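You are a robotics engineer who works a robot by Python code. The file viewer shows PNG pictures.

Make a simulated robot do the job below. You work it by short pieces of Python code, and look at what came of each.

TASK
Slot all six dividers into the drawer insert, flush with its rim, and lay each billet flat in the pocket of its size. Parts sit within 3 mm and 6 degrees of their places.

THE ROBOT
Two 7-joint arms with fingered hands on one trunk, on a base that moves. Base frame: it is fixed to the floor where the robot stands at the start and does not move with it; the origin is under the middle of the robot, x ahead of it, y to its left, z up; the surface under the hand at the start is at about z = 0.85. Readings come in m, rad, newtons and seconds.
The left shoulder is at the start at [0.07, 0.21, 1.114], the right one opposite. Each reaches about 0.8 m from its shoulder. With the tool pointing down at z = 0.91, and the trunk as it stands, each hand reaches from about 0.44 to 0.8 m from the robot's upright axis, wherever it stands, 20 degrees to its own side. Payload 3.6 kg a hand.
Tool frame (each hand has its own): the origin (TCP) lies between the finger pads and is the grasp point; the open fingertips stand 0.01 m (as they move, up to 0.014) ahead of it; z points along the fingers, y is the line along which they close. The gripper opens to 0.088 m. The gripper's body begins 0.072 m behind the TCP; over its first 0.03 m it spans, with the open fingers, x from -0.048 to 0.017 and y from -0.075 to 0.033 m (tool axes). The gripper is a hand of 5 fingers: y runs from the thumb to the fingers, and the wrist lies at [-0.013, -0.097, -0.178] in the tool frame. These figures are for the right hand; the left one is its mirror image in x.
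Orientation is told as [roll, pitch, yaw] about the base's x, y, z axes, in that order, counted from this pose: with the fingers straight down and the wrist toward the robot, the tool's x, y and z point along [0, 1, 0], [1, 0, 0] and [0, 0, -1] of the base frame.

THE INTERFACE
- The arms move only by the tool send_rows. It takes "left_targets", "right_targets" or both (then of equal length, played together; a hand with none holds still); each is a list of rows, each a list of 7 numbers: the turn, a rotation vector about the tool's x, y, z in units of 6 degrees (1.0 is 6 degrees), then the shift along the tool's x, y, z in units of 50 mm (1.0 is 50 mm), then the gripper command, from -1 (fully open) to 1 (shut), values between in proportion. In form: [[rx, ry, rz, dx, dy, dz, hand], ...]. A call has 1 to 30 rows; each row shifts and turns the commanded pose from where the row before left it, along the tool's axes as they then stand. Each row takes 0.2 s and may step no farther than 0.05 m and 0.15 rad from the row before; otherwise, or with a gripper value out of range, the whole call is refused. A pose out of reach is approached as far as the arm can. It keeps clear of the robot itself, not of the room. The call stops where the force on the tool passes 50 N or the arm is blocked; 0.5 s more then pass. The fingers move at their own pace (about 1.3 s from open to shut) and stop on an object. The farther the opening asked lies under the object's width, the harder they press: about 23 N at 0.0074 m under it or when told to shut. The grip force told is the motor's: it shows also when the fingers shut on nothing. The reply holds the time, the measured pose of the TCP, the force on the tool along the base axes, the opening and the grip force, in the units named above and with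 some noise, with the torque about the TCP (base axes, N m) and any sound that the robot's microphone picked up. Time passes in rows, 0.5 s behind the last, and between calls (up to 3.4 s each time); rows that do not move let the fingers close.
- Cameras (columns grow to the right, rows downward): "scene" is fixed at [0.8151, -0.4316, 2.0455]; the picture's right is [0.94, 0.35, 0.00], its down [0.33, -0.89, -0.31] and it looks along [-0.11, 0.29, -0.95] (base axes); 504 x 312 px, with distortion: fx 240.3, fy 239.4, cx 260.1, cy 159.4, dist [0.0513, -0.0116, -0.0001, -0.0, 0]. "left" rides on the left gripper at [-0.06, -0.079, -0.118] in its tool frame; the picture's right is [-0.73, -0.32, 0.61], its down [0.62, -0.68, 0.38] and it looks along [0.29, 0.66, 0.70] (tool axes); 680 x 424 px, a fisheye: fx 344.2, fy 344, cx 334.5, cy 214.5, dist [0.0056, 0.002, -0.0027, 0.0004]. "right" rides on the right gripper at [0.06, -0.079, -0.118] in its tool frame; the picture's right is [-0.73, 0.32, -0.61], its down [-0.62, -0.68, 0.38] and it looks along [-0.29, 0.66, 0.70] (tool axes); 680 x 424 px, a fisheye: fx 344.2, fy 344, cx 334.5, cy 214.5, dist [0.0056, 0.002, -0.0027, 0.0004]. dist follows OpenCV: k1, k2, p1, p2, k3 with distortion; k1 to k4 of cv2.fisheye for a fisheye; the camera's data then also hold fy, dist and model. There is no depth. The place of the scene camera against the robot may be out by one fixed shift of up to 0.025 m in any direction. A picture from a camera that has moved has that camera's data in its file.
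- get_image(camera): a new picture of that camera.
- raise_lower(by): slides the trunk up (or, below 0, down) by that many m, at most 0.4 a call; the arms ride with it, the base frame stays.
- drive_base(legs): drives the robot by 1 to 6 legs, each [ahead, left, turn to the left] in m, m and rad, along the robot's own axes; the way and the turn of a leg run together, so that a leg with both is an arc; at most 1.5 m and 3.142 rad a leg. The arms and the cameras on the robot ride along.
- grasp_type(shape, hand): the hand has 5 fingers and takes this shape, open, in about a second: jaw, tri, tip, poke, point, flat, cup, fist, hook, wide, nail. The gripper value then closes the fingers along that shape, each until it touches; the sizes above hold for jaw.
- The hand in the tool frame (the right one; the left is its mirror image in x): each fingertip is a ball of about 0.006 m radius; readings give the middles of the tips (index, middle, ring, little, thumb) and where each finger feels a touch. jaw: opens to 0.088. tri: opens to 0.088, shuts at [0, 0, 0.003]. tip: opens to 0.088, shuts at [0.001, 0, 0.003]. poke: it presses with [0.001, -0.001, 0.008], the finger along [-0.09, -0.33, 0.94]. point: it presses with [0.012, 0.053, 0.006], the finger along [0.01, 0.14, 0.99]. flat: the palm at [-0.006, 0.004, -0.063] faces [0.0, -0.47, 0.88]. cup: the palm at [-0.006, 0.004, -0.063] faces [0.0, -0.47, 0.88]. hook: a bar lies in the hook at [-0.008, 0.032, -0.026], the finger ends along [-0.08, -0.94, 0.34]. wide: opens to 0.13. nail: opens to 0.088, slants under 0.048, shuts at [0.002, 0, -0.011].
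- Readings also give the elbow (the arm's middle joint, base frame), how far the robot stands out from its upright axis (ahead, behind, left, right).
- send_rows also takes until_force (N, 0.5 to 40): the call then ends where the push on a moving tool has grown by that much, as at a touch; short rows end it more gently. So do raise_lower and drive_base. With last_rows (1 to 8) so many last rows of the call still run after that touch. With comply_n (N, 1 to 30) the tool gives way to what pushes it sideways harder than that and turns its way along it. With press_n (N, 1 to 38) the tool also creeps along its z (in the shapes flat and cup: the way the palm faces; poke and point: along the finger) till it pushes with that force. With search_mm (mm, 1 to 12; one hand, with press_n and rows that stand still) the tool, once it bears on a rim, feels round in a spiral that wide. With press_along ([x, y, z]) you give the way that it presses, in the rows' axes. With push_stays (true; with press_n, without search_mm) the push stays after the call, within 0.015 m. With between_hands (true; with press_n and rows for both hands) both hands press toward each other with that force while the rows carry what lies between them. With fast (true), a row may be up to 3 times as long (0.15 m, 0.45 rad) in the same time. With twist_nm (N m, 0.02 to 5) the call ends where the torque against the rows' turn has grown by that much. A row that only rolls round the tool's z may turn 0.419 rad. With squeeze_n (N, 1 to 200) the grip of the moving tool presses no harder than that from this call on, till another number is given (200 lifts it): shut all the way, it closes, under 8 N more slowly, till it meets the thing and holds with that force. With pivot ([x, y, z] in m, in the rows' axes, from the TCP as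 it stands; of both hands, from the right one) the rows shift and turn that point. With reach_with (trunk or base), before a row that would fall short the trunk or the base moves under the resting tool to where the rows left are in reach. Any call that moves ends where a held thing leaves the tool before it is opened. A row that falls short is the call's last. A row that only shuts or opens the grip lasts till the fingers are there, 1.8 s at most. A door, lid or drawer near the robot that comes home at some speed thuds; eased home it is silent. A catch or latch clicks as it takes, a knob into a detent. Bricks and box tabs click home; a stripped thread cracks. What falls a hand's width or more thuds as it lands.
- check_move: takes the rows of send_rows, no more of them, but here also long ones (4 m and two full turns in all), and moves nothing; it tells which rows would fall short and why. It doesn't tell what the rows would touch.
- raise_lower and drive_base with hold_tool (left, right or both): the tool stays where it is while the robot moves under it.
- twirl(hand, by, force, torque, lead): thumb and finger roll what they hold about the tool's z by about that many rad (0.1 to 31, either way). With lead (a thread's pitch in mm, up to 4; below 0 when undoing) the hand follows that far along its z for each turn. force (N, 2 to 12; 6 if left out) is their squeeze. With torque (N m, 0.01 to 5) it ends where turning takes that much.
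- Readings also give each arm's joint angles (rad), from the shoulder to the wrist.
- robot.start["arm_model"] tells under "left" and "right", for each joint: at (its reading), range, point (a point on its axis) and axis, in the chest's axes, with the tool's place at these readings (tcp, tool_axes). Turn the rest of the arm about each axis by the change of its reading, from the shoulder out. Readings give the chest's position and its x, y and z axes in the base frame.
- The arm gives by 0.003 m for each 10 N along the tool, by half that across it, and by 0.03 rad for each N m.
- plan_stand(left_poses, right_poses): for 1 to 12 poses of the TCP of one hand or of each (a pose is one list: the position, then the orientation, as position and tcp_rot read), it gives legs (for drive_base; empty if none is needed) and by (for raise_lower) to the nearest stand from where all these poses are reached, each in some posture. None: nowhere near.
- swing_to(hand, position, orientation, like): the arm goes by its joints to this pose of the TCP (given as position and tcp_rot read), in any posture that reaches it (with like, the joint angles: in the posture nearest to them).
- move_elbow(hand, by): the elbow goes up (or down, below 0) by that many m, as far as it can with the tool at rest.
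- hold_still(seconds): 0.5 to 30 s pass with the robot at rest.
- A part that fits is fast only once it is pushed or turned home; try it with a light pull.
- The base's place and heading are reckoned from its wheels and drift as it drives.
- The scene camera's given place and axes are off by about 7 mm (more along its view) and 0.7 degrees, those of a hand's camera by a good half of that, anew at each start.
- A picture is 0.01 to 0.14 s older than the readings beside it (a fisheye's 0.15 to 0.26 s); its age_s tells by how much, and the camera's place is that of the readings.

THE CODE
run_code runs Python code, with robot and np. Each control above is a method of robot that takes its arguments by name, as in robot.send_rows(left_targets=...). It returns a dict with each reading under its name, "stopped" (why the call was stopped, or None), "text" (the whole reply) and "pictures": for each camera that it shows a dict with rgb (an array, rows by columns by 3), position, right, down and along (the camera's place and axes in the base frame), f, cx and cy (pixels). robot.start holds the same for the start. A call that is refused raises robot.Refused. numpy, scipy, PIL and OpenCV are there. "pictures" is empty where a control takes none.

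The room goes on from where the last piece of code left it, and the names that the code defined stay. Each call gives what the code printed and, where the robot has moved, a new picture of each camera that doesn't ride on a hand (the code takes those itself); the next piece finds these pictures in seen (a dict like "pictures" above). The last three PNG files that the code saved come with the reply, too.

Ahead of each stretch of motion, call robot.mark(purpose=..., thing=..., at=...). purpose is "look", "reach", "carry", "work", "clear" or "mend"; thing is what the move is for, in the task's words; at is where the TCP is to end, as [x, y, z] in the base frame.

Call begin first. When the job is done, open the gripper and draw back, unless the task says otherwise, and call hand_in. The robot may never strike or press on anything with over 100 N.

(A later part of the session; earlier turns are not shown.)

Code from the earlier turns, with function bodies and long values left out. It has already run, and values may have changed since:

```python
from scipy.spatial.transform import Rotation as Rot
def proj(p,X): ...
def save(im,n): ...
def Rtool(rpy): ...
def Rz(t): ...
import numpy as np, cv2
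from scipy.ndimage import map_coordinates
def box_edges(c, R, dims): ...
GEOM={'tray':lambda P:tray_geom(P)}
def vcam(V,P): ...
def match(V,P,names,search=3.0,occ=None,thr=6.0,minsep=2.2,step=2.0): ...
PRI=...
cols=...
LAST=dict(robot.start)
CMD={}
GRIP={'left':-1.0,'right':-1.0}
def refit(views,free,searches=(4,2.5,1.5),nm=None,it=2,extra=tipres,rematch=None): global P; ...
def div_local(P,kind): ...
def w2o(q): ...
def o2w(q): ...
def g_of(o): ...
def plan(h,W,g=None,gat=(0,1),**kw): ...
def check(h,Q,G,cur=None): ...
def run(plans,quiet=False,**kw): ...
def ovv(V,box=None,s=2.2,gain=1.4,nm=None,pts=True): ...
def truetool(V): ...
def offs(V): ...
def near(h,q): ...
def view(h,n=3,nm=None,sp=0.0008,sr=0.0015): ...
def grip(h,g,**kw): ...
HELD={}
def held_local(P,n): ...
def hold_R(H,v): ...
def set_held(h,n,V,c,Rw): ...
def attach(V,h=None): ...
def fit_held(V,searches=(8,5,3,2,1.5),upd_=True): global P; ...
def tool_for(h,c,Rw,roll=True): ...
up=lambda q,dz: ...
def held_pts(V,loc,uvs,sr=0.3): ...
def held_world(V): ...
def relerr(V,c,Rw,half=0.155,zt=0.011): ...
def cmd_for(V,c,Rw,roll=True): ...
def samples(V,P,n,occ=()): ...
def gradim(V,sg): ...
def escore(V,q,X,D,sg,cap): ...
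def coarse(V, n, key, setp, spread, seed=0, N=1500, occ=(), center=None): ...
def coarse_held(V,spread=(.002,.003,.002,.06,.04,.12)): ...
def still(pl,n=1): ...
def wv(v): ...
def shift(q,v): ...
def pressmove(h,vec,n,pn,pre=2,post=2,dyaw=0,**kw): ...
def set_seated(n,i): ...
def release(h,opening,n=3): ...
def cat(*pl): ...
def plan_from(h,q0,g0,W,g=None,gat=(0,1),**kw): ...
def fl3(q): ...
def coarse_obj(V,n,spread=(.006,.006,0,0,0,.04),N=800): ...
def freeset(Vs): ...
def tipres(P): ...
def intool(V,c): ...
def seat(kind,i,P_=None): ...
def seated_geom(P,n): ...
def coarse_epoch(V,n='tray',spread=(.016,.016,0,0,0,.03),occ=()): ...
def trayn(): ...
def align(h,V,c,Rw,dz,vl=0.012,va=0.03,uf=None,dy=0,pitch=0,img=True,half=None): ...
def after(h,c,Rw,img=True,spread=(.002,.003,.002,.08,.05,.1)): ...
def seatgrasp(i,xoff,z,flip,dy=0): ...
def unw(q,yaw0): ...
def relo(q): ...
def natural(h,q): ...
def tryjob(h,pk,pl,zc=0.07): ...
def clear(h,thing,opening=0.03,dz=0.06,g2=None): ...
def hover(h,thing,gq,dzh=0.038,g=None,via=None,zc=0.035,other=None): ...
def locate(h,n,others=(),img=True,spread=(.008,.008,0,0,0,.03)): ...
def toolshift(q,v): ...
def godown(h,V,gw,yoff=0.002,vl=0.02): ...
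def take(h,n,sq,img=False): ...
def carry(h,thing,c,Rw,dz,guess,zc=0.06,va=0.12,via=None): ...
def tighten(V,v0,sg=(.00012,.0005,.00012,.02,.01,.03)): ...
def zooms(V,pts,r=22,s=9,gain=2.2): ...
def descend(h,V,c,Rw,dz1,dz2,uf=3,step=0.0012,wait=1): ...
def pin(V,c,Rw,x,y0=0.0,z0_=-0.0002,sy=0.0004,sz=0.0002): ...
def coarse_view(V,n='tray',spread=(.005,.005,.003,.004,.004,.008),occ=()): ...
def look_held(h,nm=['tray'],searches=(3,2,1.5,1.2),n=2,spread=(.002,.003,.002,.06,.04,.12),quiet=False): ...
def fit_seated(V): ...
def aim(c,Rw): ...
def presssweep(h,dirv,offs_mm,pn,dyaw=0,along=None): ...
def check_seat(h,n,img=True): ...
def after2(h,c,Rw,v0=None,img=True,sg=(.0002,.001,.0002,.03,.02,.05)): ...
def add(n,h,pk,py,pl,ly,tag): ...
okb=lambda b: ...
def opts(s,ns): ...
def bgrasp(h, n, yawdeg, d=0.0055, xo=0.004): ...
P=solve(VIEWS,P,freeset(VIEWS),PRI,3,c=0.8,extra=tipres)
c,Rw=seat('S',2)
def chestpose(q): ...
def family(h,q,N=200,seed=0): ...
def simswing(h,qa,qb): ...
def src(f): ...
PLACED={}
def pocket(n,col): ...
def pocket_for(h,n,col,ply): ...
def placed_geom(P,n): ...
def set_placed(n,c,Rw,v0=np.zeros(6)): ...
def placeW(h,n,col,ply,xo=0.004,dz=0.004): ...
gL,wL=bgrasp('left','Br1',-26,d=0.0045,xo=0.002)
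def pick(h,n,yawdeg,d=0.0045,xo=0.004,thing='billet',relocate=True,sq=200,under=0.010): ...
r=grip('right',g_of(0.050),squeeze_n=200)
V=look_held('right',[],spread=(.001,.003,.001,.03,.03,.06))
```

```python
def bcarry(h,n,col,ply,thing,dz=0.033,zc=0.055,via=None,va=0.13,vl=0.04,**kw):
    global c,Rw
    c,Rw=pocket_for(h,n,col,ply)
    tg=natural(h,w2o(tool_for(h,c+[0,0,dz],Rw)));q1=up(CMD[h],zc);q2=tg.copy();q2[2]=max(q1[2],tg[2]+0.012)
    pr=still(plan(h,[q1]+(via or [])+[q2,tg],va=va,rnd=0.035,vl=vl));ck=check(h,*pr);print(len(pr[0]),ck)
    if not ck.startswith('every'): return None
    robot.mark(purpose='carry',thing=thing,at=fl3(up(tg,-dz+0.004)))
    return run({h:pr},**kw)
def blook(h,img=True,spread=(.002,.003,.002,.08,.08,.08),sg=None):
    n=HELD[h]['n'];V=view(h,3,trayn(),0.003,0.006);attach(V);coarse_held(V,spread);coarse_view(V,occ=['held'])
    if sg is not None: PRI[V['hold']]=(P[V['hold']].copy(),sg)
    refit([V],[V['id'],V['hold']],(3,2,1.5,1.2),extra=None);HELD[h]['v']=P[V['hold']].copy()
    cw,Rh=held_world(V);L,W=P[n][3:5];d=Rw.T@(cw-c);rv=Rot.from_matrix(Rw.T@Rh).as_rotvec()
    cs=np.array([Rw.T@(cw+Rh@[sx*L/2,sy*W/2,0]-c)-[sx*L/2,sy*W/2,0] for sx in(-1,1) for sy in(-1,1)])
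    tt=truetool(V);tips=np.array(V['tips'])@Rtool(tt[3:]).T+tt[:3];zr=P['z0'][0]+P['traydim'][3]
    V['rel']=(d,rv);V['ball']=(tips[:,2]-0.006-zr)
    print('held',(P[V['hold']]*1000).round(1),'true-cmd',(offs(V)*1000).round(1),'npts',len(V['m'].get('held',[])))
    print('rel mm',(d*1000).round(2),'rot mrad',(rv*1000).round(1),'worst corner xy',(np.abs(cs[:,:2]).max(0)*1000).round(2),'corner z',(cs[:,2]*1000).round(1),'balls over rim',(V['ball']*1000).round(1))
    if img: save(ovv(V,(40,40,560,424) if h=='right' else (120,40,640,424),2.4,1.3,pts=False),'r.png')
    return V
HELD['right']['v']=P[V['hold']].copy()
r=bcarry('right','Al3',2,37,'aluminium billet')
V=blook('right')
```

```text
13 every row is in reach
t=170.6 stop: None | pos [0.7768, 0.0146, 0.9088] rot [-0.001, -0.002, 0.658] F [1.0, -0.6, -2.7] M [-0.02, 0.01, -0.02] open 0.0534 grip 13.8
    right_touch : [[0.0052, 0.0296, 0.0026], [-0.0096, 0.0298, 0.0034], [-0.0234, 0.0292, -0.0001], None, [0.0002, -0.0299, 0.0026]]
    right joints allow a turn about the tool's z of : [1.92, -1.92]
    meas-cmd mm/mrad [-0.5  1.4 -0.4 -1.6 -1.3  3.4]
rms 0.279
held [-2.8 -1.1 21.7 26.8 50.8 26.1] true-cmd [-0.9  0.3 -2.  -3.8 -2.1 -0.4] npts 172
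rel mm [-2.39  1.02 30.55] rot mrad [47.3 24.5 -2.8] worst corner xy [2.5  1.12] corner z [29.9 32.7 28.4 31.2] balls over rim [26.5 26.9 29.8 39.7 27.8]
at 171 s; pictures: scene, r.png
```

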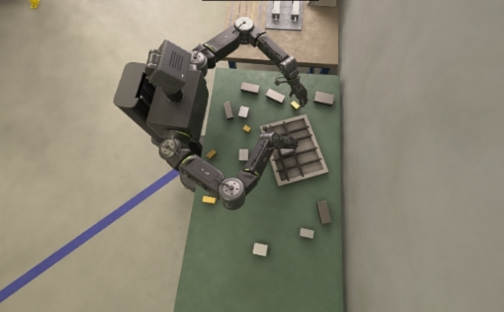

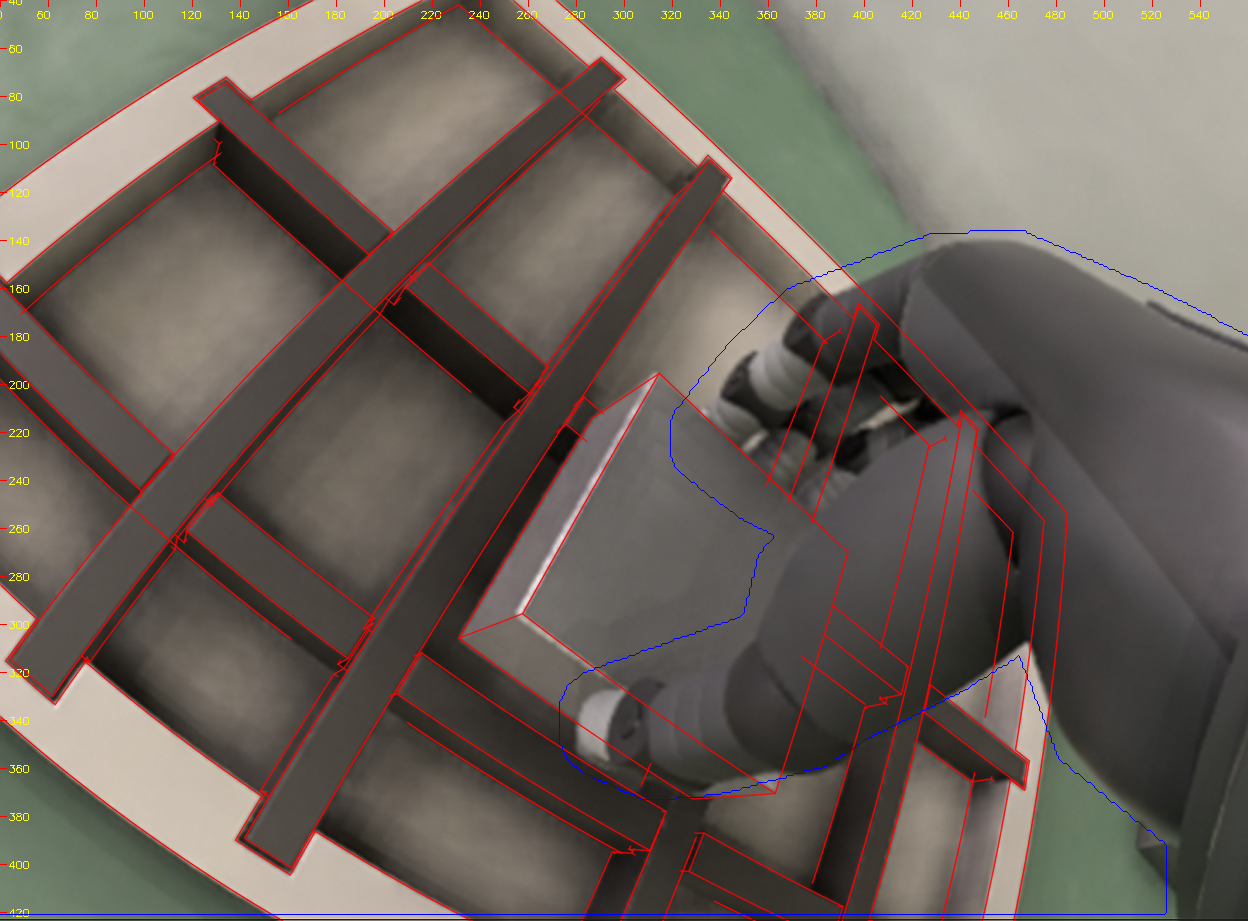

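```python
a=ovv(V,(215,175,415,385),4.5,1.5,nm=['held'],pts=True)
b=np.clip(cv2.resize(V['p']['rgb'][175:385,215:415],None,fx=4.5,fy=4.5,interpolation=cv2.INTER_CUBIC)*1.5,0,255).astype(np.uint8)
save(np.hstack([a[:b.shape[0]],b[:a.shape[0]]]),'r.png')
```

```text
at 171 s; pictures: r.png
```

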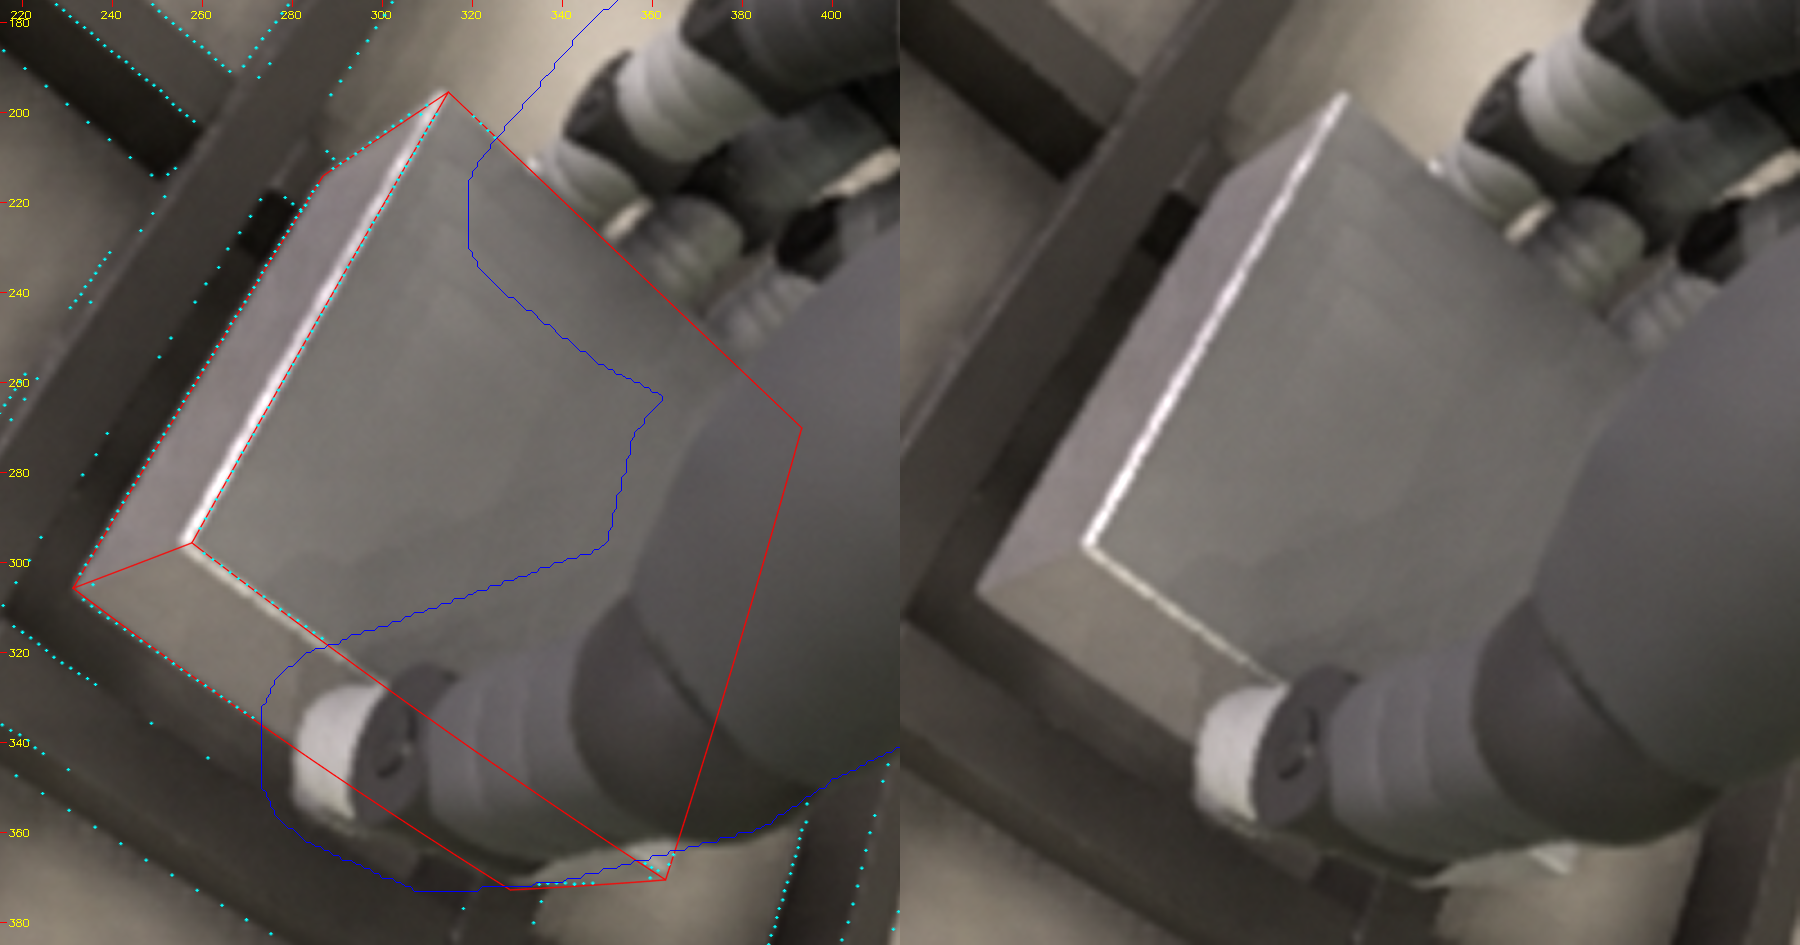

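```python
if 'match0' not in globals(): match0=match
def isbil(V,n):
    if n=='held': n=V['H']['n']
    if n[0]=='s': n=n[1:]
    return n[:2] in('Al','Br','St')
def match(V,P,names,search=3.0,occ=None,**kw):
    match0(V,P,names,search,occ,**kw)
    if V['cam']=='scene': return
    for n,M in V['m'].items():
        if not isbil(V,n): continue
        uv=M[:,2:4];nr=M[:,4:6];tg=np.c_[nr[:,1],-nr[:,0]];ss=np.arange(-6,6.01,0.25)
        pts=uv[:,None,None]+ss[None,:,None,None]*nr[:,None,None]+np.array([-2,-1,0,1,2.])[None,None,:,None]*tg[:,None,None]
        pr=sum(wc*map_coordinates(V['spl'][ch],[pts[...,1].ravel(),pts[...,0].ravel()],order=3,prefilter=False,mode='nearest') for ch,wc in enumerate([.3,.55,.15])).reshape(pts.shape[:3]).mean(2)
        g=pr[:,6:]-pr[:,:-6];sg=ss[3:-3];i0=np.argmin(np.abs(sg))
        for k in range(len(M)):
            s=np.sign(g[k,i0]);m=(sg*s>1.0)&(sg*s<4.3)   # the bright side
            j=np.where(m)[0][np.argmax(-s*g[k,m])]
            if -s*g[k,j]>max(5,0.3*abs(g[k,i0])) and abs(sg[j])<4.2: M[k,2:4]+=nr[k]*sg[j]/2
BEV=0.0005
def held_local(P,n):
    if n[0] in 'LS' and n[1]!='t': return div_local(P,n[0])
    d=np.array([P[n][3],P[n][4],P['bh'][0]]);return box_edges(np.zeros(3),np.eye(3),d),[(np.zeros(3),d)]
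P['Al3'][3:5]=0.0595
HELD['right']['v']=np.array([-3.2,0.5,21.5,0,0,20])/1000
V=blook('right',img=False)
a=ovv(V,(215,175,415,385),4.5,1.5,nm=['held'],pts=True);save(a,'r.png')
```

```text
rms 0.283
held [-2.8 -0.9 21.6 17.6 33.5 23.3] true-cmd [-0.9  0.3 -2.  -3.7 -2.1 -0.4] npts 138
rel mm [-2.23  1.03 30.68] rot mrad [30.2 15.2 -0.1] worst corner xy [2.25 1.04] corner z [30.2 32.  29.3 31.1] balls over rim [26.5 26.9 29.8 39.7 27.8]
at 171 s; pictures: r.png
```

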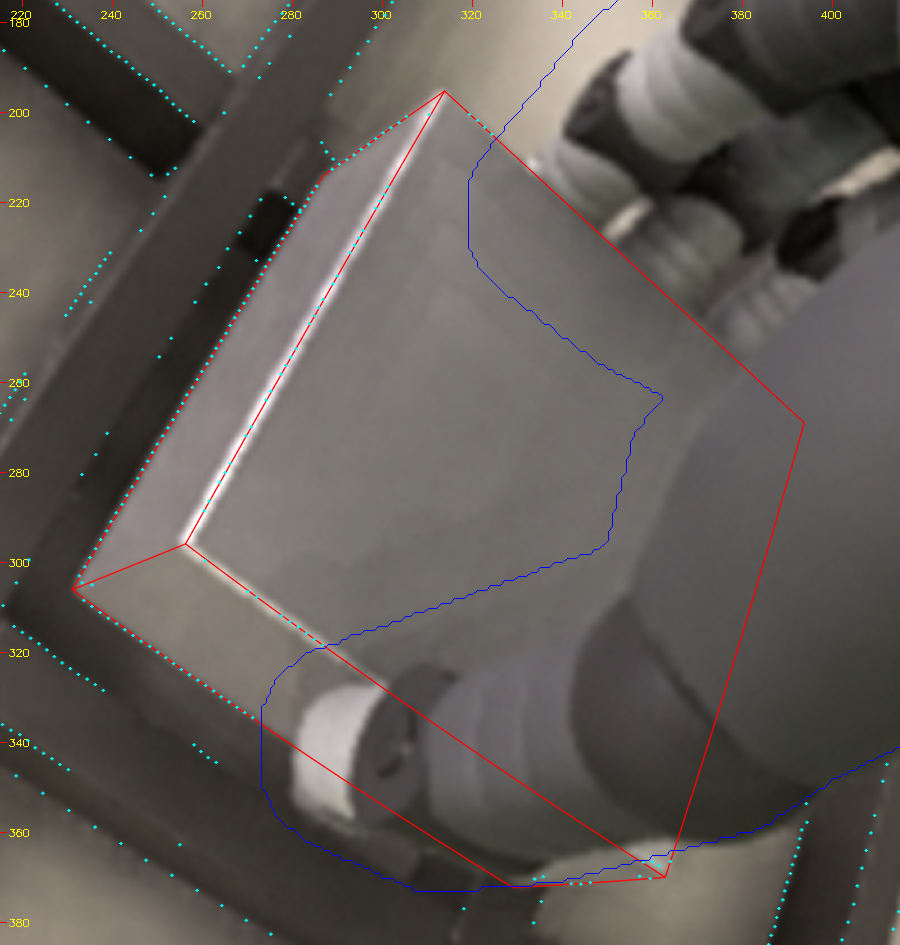

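```python
def bcmd(V,ball,gain=1.0,bias=(0,0)):
    # command that centres the held billet over its pocket with the lowest fingertip `ball` over the rim; tool tilt is left as commanded
    h=V['cam'];cw,Rh=held_world(V);cm=cw+Rh@[0,0,0.008];e=c+Rw@[bias[0],bias[1],0]-cm
    dyaw=-Rot.from_matrix(Rw.T@Rh).as_rotvec()[2];tt=truetool(V);r_=cm-tt[:3]
    e=e-(Rz(dyaw)@r_-r_);q=o2w(V['cmd']).copy();q[:2]+=gain*e[:2];q[5]+=dyaw*gain;q[2]+=ball-V['ball'].min()
    return near(h,w2o(q))
def blower(h,V,ball=0.0012,uf=4,bias=(0,0)):
    tg=bcmd(V,ball,bias=bias);dz=V['rel'][0][2];drop=V['ball'].min()-ball
    mid=tg.copy();mid[2]=V['cmd'][2]-np.clip(dz-0.0215,0.002,max(drop-0.002,0.002))
    n=max(2,int(np.ceil((mid[2]-tg[2])/0.005)));Q=np.vstack([(CMD[h]*0.3+mid*0.7)[None],mid[None],np.linspace(mid,tg,n+1)[1:],tg[None]]);Q[0,2]=(CMD[h][2]+mid[2])/2
    return run({h:(Q,np.full(len(Q),GRIP[h]))},until_force=uf)
r=blower('right',V)
V=blook('right',spread=(.001,.002,.001,.03,.03,.04))
```

```text
t=172.7 stop: None | pos [0.781, 0.0143, 0.8823] rot [-0.003, -0.002, 0.655] F [0.3, 0.4, -2.6] M [0.01, 0.02, -0.03] open 0.053 grip 10.3
    right_touch : [[0.006, 0.0297, 0.0029], [-0.0089, 0.0303, 0.0023], [-0.0229, 0.029, 0.0011], None, [-0.0005, -0.0297, 0.002]]
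    right joints allow a turn about the tool's z of : [1.92, -1.92]
    meas-cmd mm/mrad [ 1.5  0.5 -1.5 -3.6 -1.3  0.2]
rms 0.336
held [-2.3 -0.4 21.7 12.7 49.7 15.3] true-cmd [ 0.1 -0.3 -2.2 -4.  -2.9 -1.4] npts 103
rel mm [ 0.91 -0.34  4.9 ] rot mrad [46.1  9.6  7.1] worst corner xy [1.11 0.59] corner z [3.8 6.6 3.2 6. ] balls over rim [ 0.9  1.4  4.6 14.2  2.4]
at 173 s; pictures: scene, r.png
```

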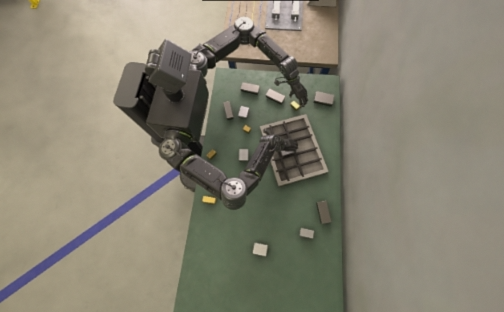

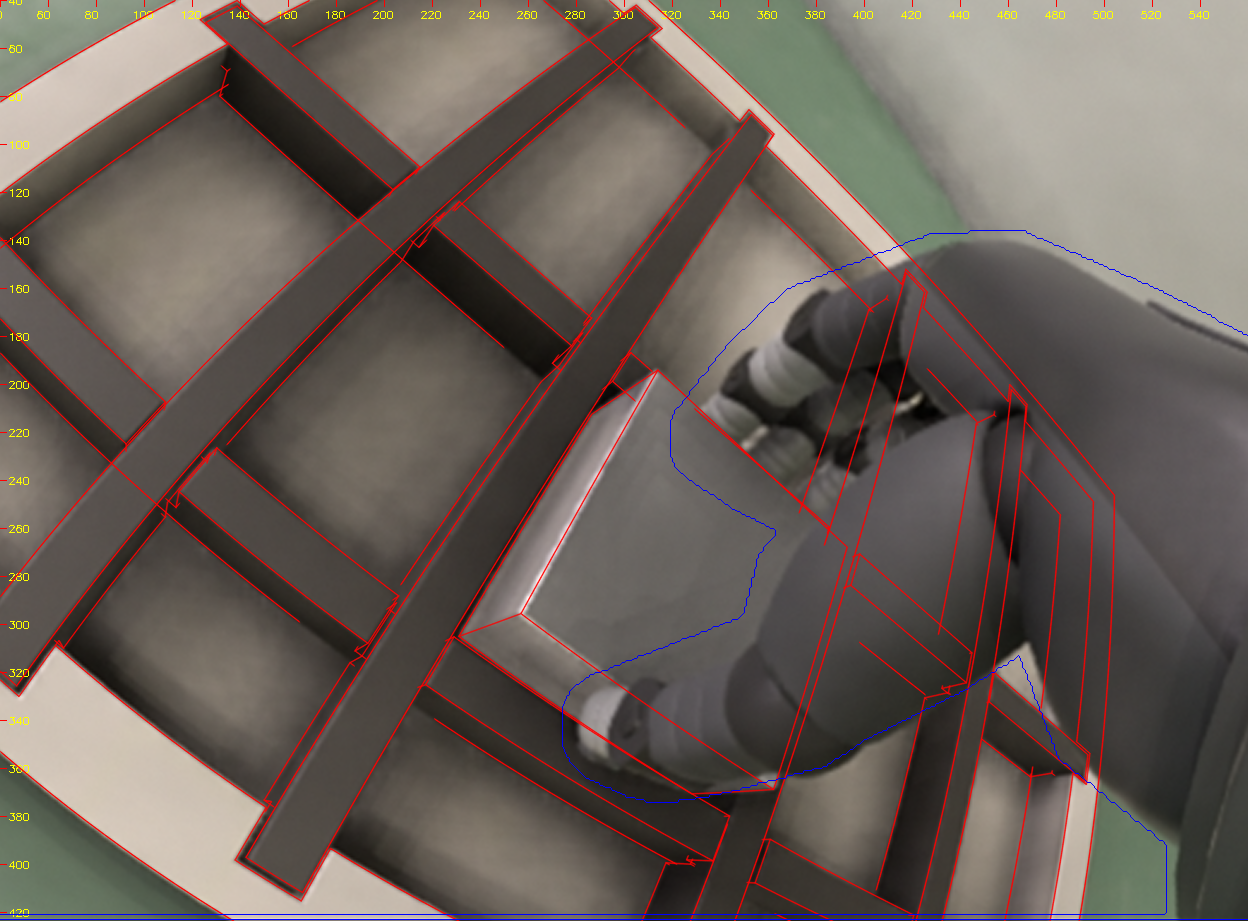

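```python
def brelease(h,V,thing,extra=0.003,dy=0.0,img=True):
    n=HELD[h]['n'];w=abs(HELD[h]['Rn'][1,0])*P[n][3]+abs(HELD[h]['Rn'][1,1])*P[n][4]
    robot.mark(purpose='clear',thing=thing,at=fl3(up(CMD[h],0.05)))
    q=toolshift(CMD[h],[0,dy,0]);g1=g_of(w+extra);g0=g_of(LAST[h+'_opening']-0.001)
    Q=np.array([CMD[h],(CMD[h]+q)/2,q,q]);G=np.array([g0,(g0+g1)/2,g1,g1])
    r=run({h:(Q,G)});HELD.pop(h)
    d,rv=V['rel'];set_placed(n,c,Rw,[d[0],d[1],0,0,0,rv[2]])
    return bcheck(h,n,img)
def bcheck(h,n,img=True,free=False):
    k='s'+n;V=view(h,3,trayn(),0.003,0.006);V['names']=[x for x in trayn() if x!=k];V['occ']=[k]
    coarse_view(V,occ=[k]);refit([V],[V['id']],(2,1.5),extra=None)
    V['names']=trayn();V['occ']=None;c_,R_=PLACED[n]
    b=coarse(V,k,None,None,(.002,.002,0,0,0,.04),center=(c_+R_@P[k][:3],R_),N=800,occ=[x for x in trayn() if x!=k]);P[k]=P[k]+b
    PRI[k]=(P[k]*[1,1,0,0,0,1],[.003,.003,.002,.04,.04,.05] if free else [.003,.003,.0002,.003,.003,.05])
    refit([V],[V['id'],k],(2.5,1.5,1.2),extra=None);print(k,(P[k]*1000).round(1),'npts',len(V['m'].get(k,[])),'tips',LAST[h+'_fingertips'])
    if img: save(ovv(V,(40,40,560,424) if h=='right' else (120,40,640,424),2.4,1.3,pts=False),'l.png')
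    return V
V2=brelease('right',V,'aluminium billet')
```

```text
t=174.4 stop: None | pos [0.7791, 0.0137, 0.8823] rot [-0.003, -0.004, 0.655] F [-0.4, 0.4, 0.3] M [-0.05, -0.01, -0.02] open 0.0634 grip 0.0
    left_mean force : [-0.02, 0.08, 0.05]
    right_mean force : [-0.03, -0.06, -0.86]
    right joints allow a turn about the tool's z of : [1.92, -1.92]
    meas-cmd mm/mrad [-0.4 -0.1 -1.5 -3.6 -3.3  0.2]
rms 0.347
rms 0.326
sAl3 [ 1.5 -1.1  0.2  3.3 -2.8  8.5] npts 102 tips [[0.0051, 0.0366, 0.0025], [-0.009, 0.0367, 0.003], [-0.0223, 0.0376, 0.0003], [-0.035, 0.0383, -0.0112], [-0.0004, -0.0387, 0.0034]]
at 174 s; pictures: scene, l.png
```

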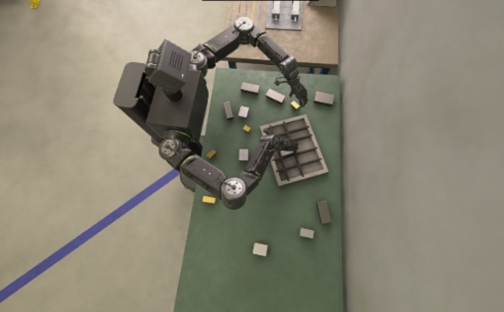

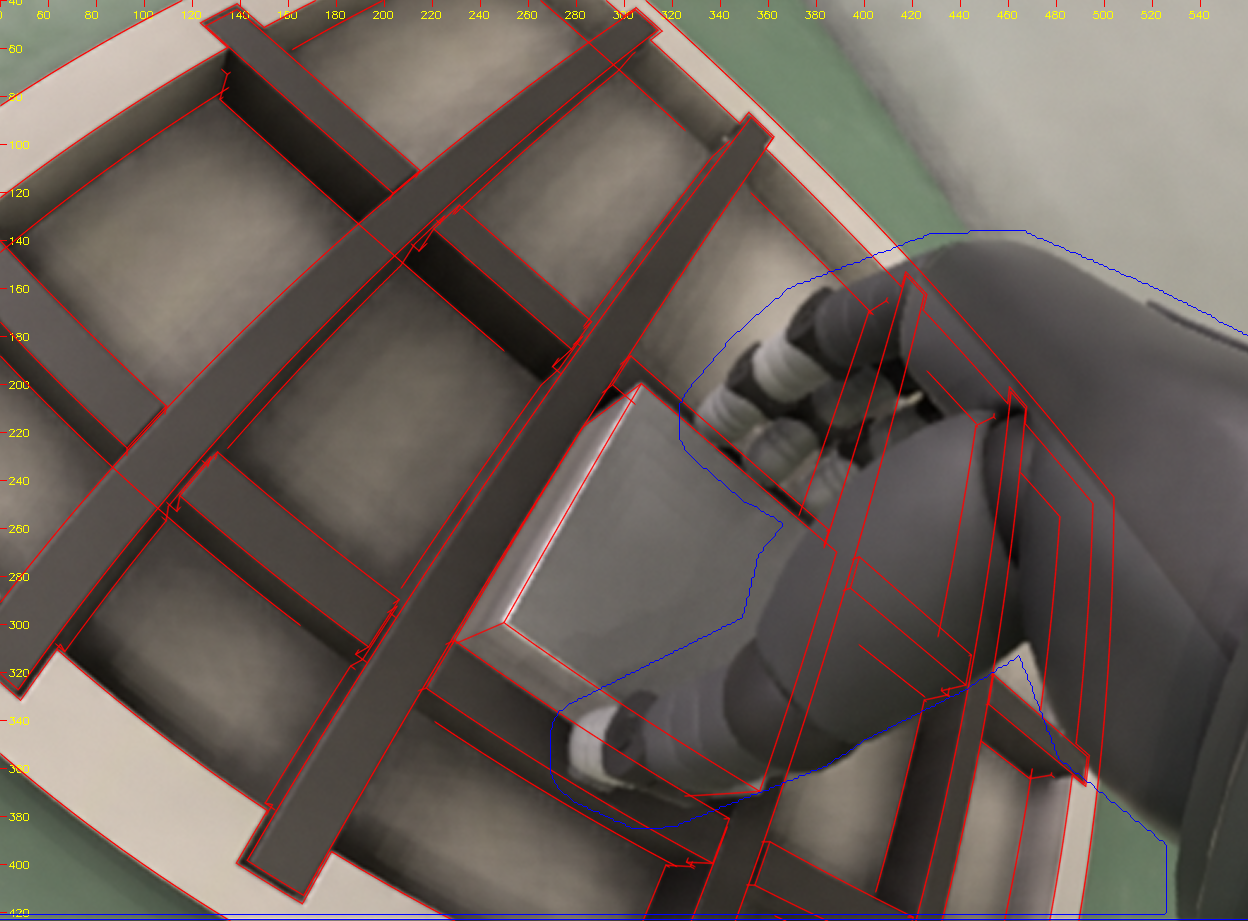

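```python
h='right'
r=run({h:still(plan(h,[up(CMD[h],0.05)],vl=0.03))})
V2=bcheck(h,'Al3',free=True)
for n_,M in V2['m'].items():
    q=vcam(V2,P);E=GEOM[n_](P)[0];A=E[M[:,0].astype(int)];X=A[:,0]+(A[:,1]-A[:,0])*M[:,1:2];res=((proj(q,X)-M[:,2:4])*M[:,4:6]).sum(1);print(n_,len(M),np.sqrt((res**2).mean()).round(2),np.median(np.abs(res)).round(2))
```

```text
t=175.7 stop: None | pos [0.7785, 0.0152, 0.9311] rot [-0.003, -0.004, 0.655] F [0.2, -0.7, 0.4] M [0.01, -0.01, 0.02] open 0.0636 grip 0.0
    right joints allow a turn about the tool's z of : [1.92, -1.745]
    meas-cmd mm/mrad [-1.   1.4 -2.7 -3.6 -3.3  0.2]
rms 0.29
rms 0.264
sAl3 [ 0.  -0.4  2.4  6.1 14.5  5.8] npts 153 tips [[0.0051, 0.0366, 0.0025], [-0.009, 0.0367, 0.003], [-0.0223, 0.0376, 0.0003], [-0.035, 0.0383, -0.0112], [-0.0004, -0.0387, 0.0034]]
tray 600 0.35 0.18
sL1 313 0.32 0.22
sL2 231 0.26 0.2
sSC 155 0.4 0.24
sSB 206 0.46 0.38
sSD 60 0.37 0.29
sSA 59 0.34 0.21
sAl3 153 0.28 0.14
at 176 s; pictures: scene, l.png
```

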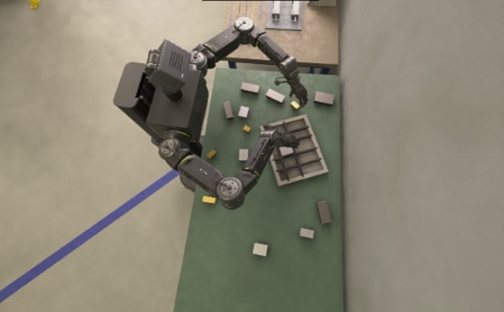

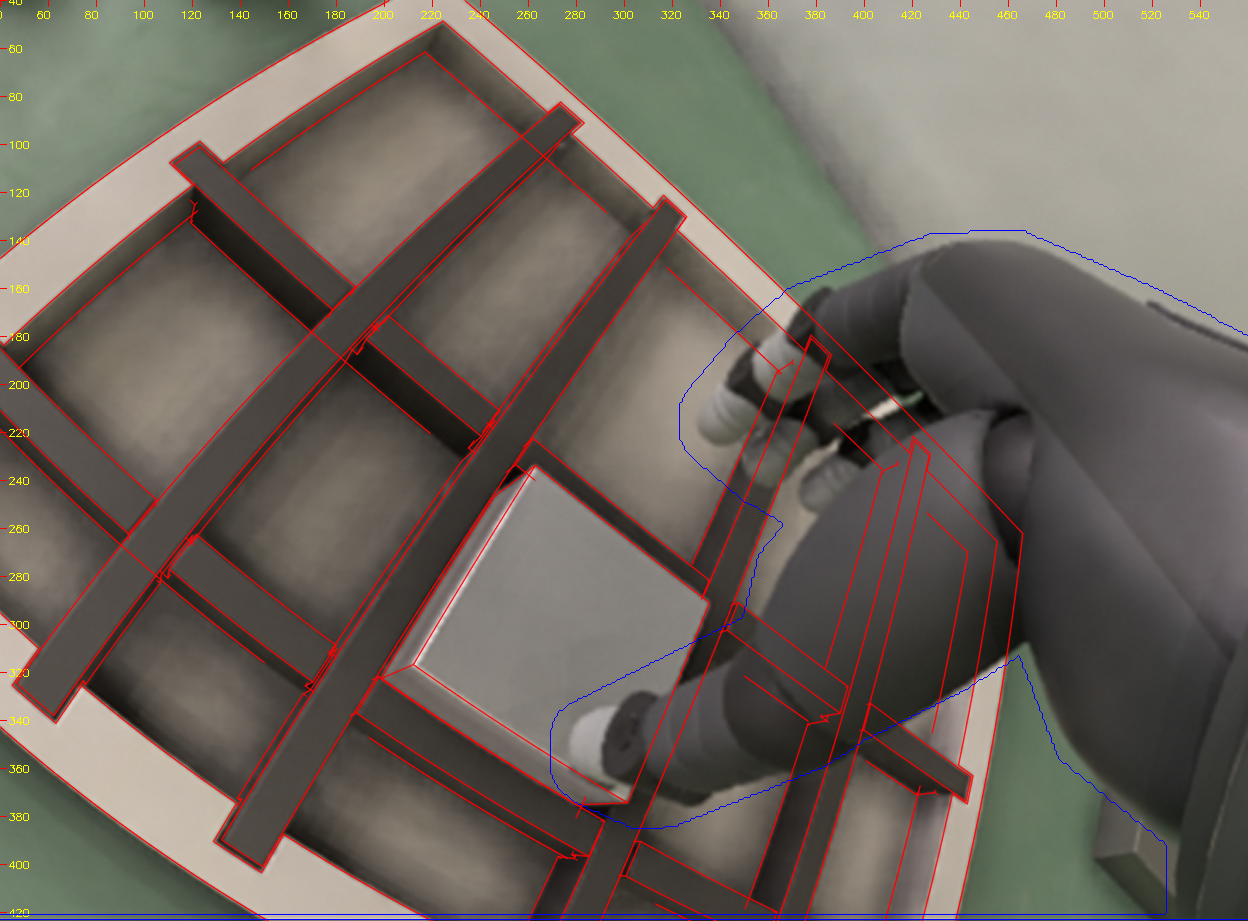

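```python
Vl=view('left',4,trayn(),0.003,0.006);coarse_view(Vl);refit([Vl],[Vl['id']],(2,1.5),extra=None)
k='sAl3';PRI[k]=(P[k]*[1,1,0,0,0,1],[.003,.003,.003,.04,.04,.05]);PRI['Al3']=(P['Al3'].copy(),[1e-5,1e-5,1e-5,.001,.001])
refit([V2,Vl],[V2['id'],Vl['id'],k,'Al3'],(2,1.5,1.2),extra=None);print((P[k]*1000).round(1),P['Al3'],len(Vl['m'].get(k,[])))
save(ovv(Vl,(330,0,680,220),3.8,1.0,pts=False),'l.png')
```

```text
rms 0.301
rms 0.28
[-0.  -0.4  2.5  8.5 14.6  7. ] [ 0.7727 -0.3028 -0.1463  0.0594  0.0596] 1
at 176 s; pictures: l.png
```

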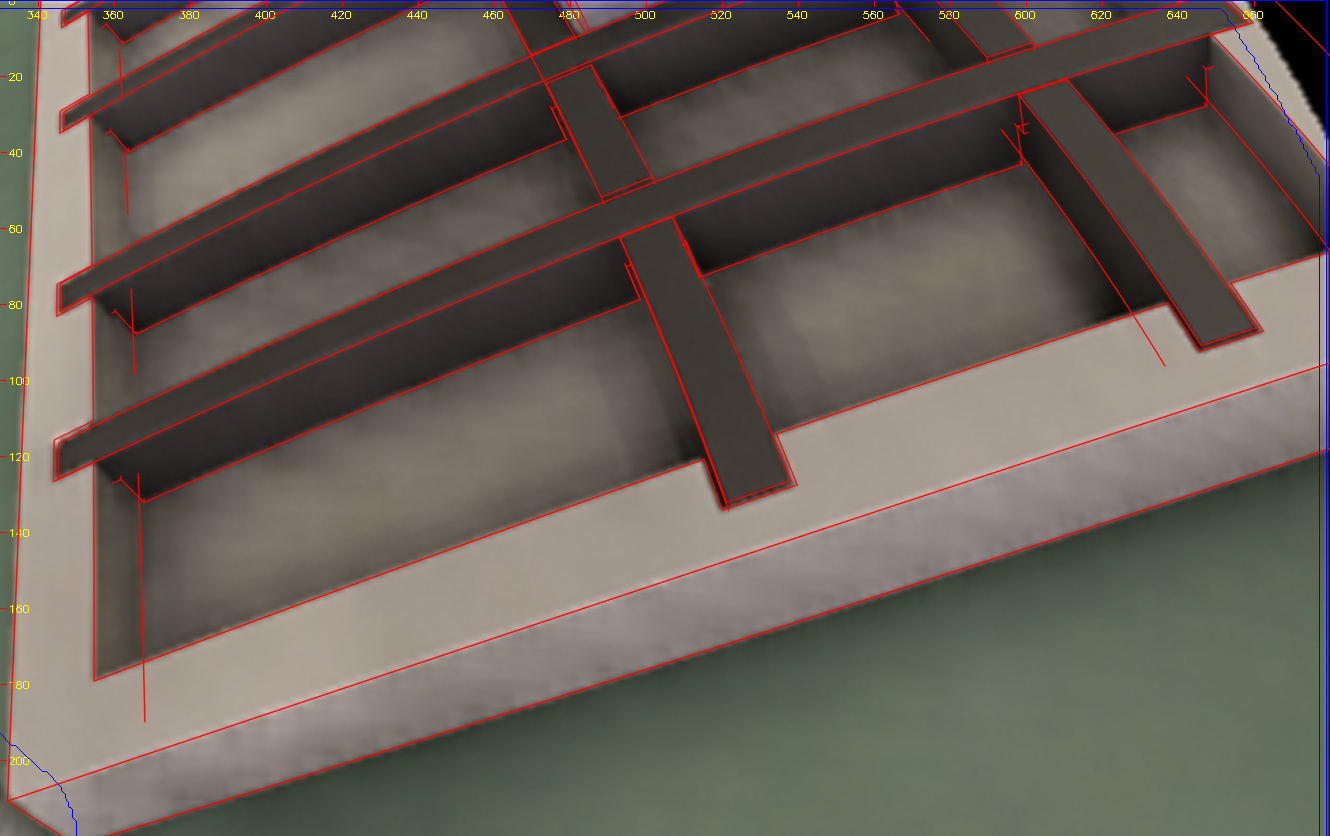

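```python
P['sAl3']=np.array([0.0007,-0.0007,0.0012,0,0,0.007]);P['Al3'][3:5]=0.0596;PV={'Al3':[V2]}
def breach(h,n,yawdeg,thing,xo=0.004,via=None,zc=0.02,pre=0.02,img=True,dzh=0.038):
    g,w=bgrasp(h,n,yawdeg,0.0045,xo)
    r=hover(h,thing,natural(h,w2o(g)),dzh=dzh,g=g_of(min(w+pre,0.086)),via=via,zc=zc)
    if r is None or r['stopped']: return None
    V=locate(h,n,img=img);print('npts',len(V['m'].get(n,[])),'top in tool',(intool(V,np.r_[P[n][:2],P['z0'][0]+0.024])*1000).round(1));return V
VR=breach('right','Al5',10,'aluminium billet')
```

```text
13 every row is in reach
t=179.4 stop: None | pos [0.9984, -0.345, 0.9101] rot [-0.007, 0.001, 0.17] F [-0.5, 0.1, -0.2] M [0.01, -0.03, -0.02] open 0.08 grip 0.0
    right joints allow a turn about the tool's z of : [1.396, -0.524]
    meas-cmd mm/mrad [-0.7  0.1 -0.5 -7.   1.   7.6]
rms 0.383
Al5 coarse [-0.9  0.9  0.6] [ 1.0006 -0.3341  0.1915  0.0593  0.0337] true-cmd [-0.4 -0.2 -0.3 -6.5  1.3  7. ]
npts 169 top in tool [-2.8  0.2 35.7]
at 179 s; pictures: scene, r.png
```

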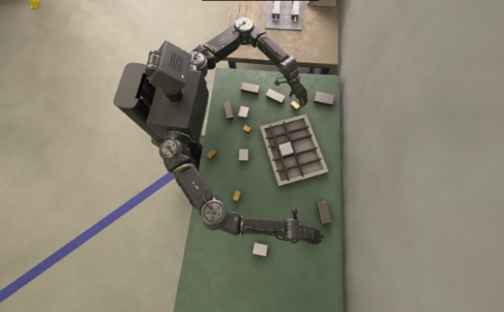

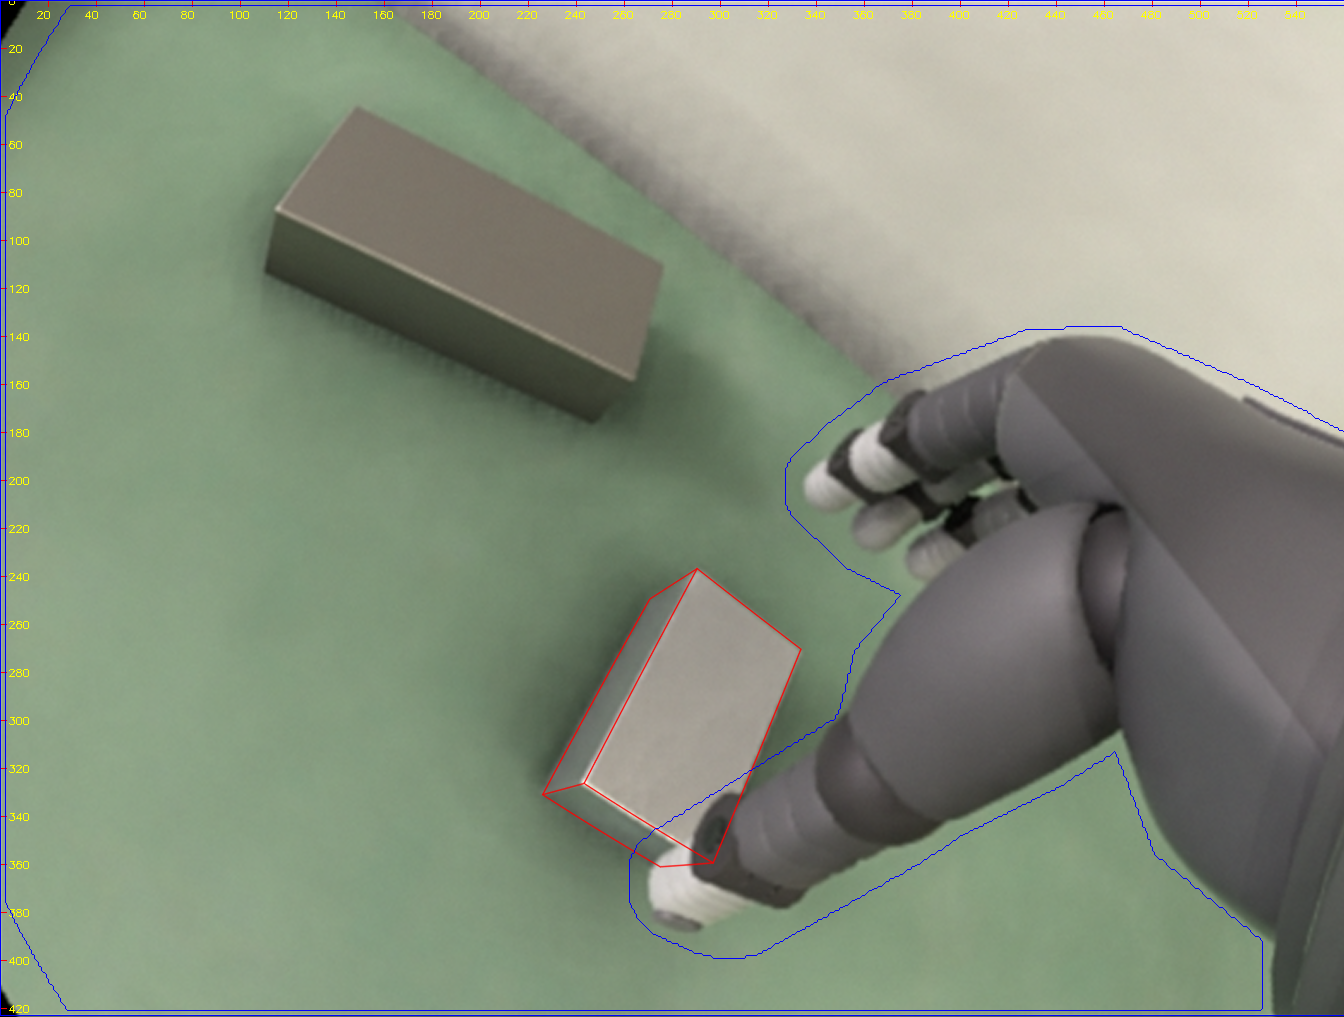

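```python
save(ovv(VR,(215,225,345,370),7,1.3,pts=True),'r.png')
```

```text
at 179 s; pictures: r.png
```

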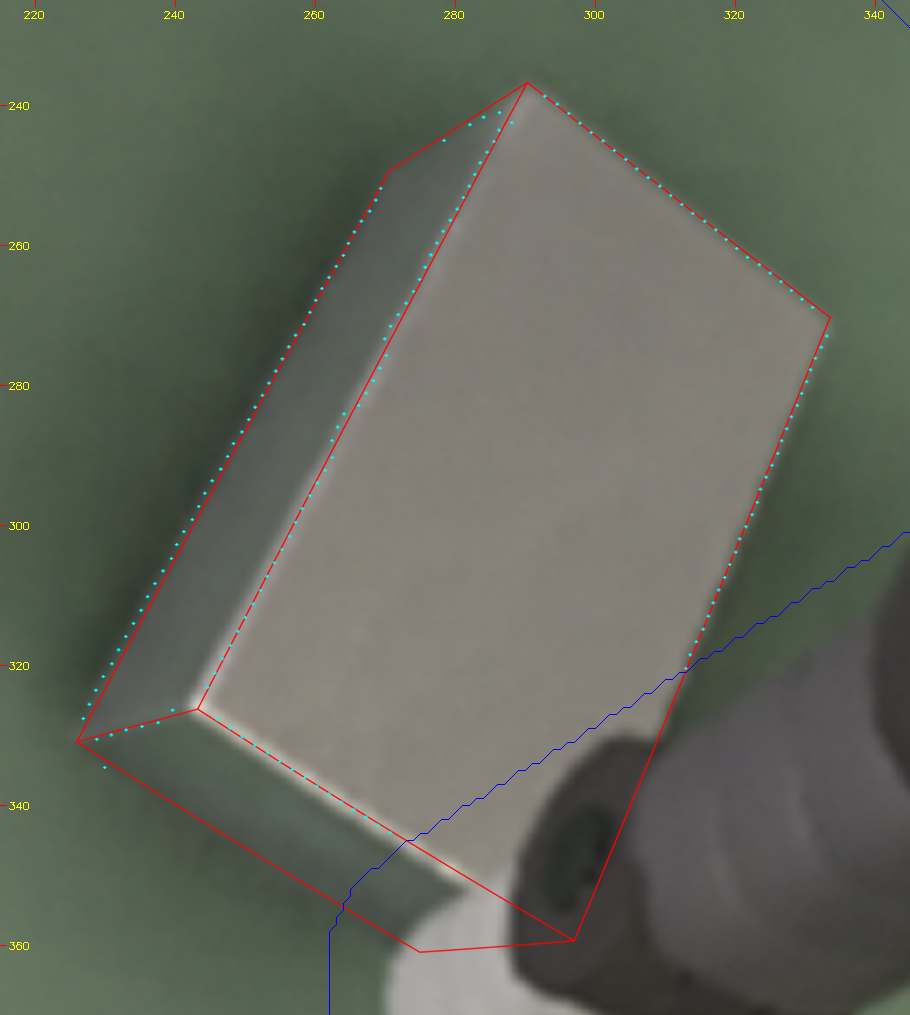

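```python
BEV=0.0008
def match(V,P,names,search=3.0,occ=None,**kw):
    match0(V,P,names,search,occ,**kw)
    if V['cam']=='scene': return
    geo=V.get('geom',GEOM);q=vcam(V,P)
    for n,M in V['m'].items():
        if not isbil(V,n): continue
        E,bx=geo[n](P);cb,Rb,db=bx[0];cc=cb+Rb@[0,0,db[2]/2]
        uv=M[:,2:4].copy();nr=M[:,4:6];tg=np.c_[nr[:,1],-nr[:,0]];ss=np.arange(-6,6.01,0.25)
        pts=uv[:,None,None]+ss[None,:,None,None]*nr[:,None,None]+np.array([-2,-1,0,1,2.])[None,None,:,None]*tg[:,None,None]
        pr=sum(wc*map_coordinates(V['spl'][ch],[pts[...,1].ravel(),pts[...,0].ravel()],order=3,prefilter=False,mode='nearest') for ch,wc in enumerate([.3,.55,.15])).reshape(pts.shape[:3]).mean(2)
        g=pr[:,6:]-pr[:,:-6];sg=ss[3:-3];i0=np.argmin(np.abs(sg))
        for i in np.unique(M[:,0]).astype(int):
            K=np.where(M[:,0]==i)[0];p=Rb.T@(E[i].mean(0)-cc)/(db/2);ax=np.where(np.abs(p)>0.5)[0];N=[np.sign(p[a])*Rb[:,a] for a in ax]
            X=E[i,0]+(E[i,1]-E[i,0])*M[K,1:2];u0=proj(q,X);o=np.array([((proj(q,X-BEV*nn)-u0)*nr[K]).sum(1) for nn in N])
            vis=[(q['position']-E[i].mean(0))@nn>0 for nn in N];so=-np.sign(((proj(q,X-0.004*(N[0]+N[1]))-u0)*nr[K]).sum(1))
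            for m_,k in enumerate(K):
                s=np.sign(g[k,i0]);m=(sg*s>1.0)&(sg*s<4.3);j=np.where(m)[0][np.argmax(-s*g[k,m])]
                ridge=-s*g[k,j]>max(5,0.3*abs(g[k,i0])) and abs(sg[j])<4.2;wd=abs(o[0,m_]-o[1,m_])
                if all(vis):
                    if ridge: sh=sg[j]/2-o[:,m_].mean()
                    else:
                        e=(uv[k]-u0[m_])@nr[k];sh=-o[np.argmin(np.abs(o[:,m_]-e)),m_];M[k,6]*=0.25
                else:
                    sh=-(o[:,m_]*so[m_]).max()*so[m_]
                    if ridge and wd>0.8 and sg[j]*so[m_]>0: sh+=sg[j]
                M[k,2:4]+=nr[k]*sh
NOM={n:[min([.025,.034,.045,.06,.1],key=lambda x:abs(x-P[n][j])) for j in(3,4)] for n in cols}
PRI['Al5']=(P['Al5'].copy(),[.01,.01,.1,.002,.002]);refit([VR],['Al5'],(2.5,1.5,1.5),extra=None);print(P['Al5'])
save(ovv(VR,(215,225,345,370),6,1.3,pts=True),'r.png')
for n in cols: P[n][3:5]=NOM[n];PRI[n]=(P[n].copy(),[.01,.01,.1,.0003,.0003])
k='sAl3';PRI[k]=(P[k]*[1,1,0,0,0,1],[.003,.003,.003,.04,.04,.05]);refit([V2],[V2['id'],k],(2,1.5,1.2),extra=None);print((P[k]*1000).round(1))
```

```text
rms 0.179
[ 1.0007 -0.3343  0.181   0.0599  0.034 ]
rms 0.243
[-0.2 -0.3  3.2  8.1 17.   7.7]
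at 179 s; pictures: r.png
```

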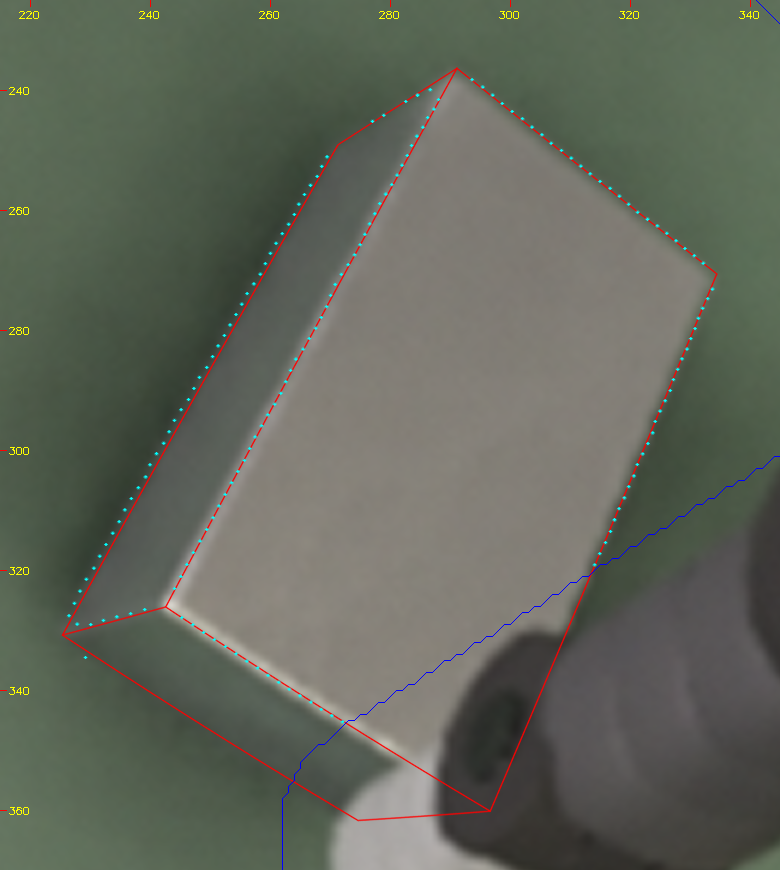

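```python
P0=dict(P);PRI['bh']=(np.array([0.024]),[0.003])
refit([VR],['Al5','bh',VR['id']],(2,1.5,1.5),extra=None);print(P['bh'],P['Al5'])
P=dict(P0)
a=ovv(V2,(190,220,345,385),5.5,1.3,nm=['sAl3','sSC','sL1','sL2','sSA'],pts=True)
b=np.clip(cv2.resize(V2['p']['rgb'][220:385,190:345],None,fx=5.5,fy=5.5,interpolation=cv2.INTER_CUBIC)*1.6,0,255).astype(np.uint8)
m=min(a.shape[0],b.shape[0]);save(np.hstack([a[:m],b[:m]]),'r.png')
```

```text
rms 0.152
[0.0251] [ 1.0005 -0.3342  0.1801  0.0598  0.0339]
at 179 s; pictures: r.png
```

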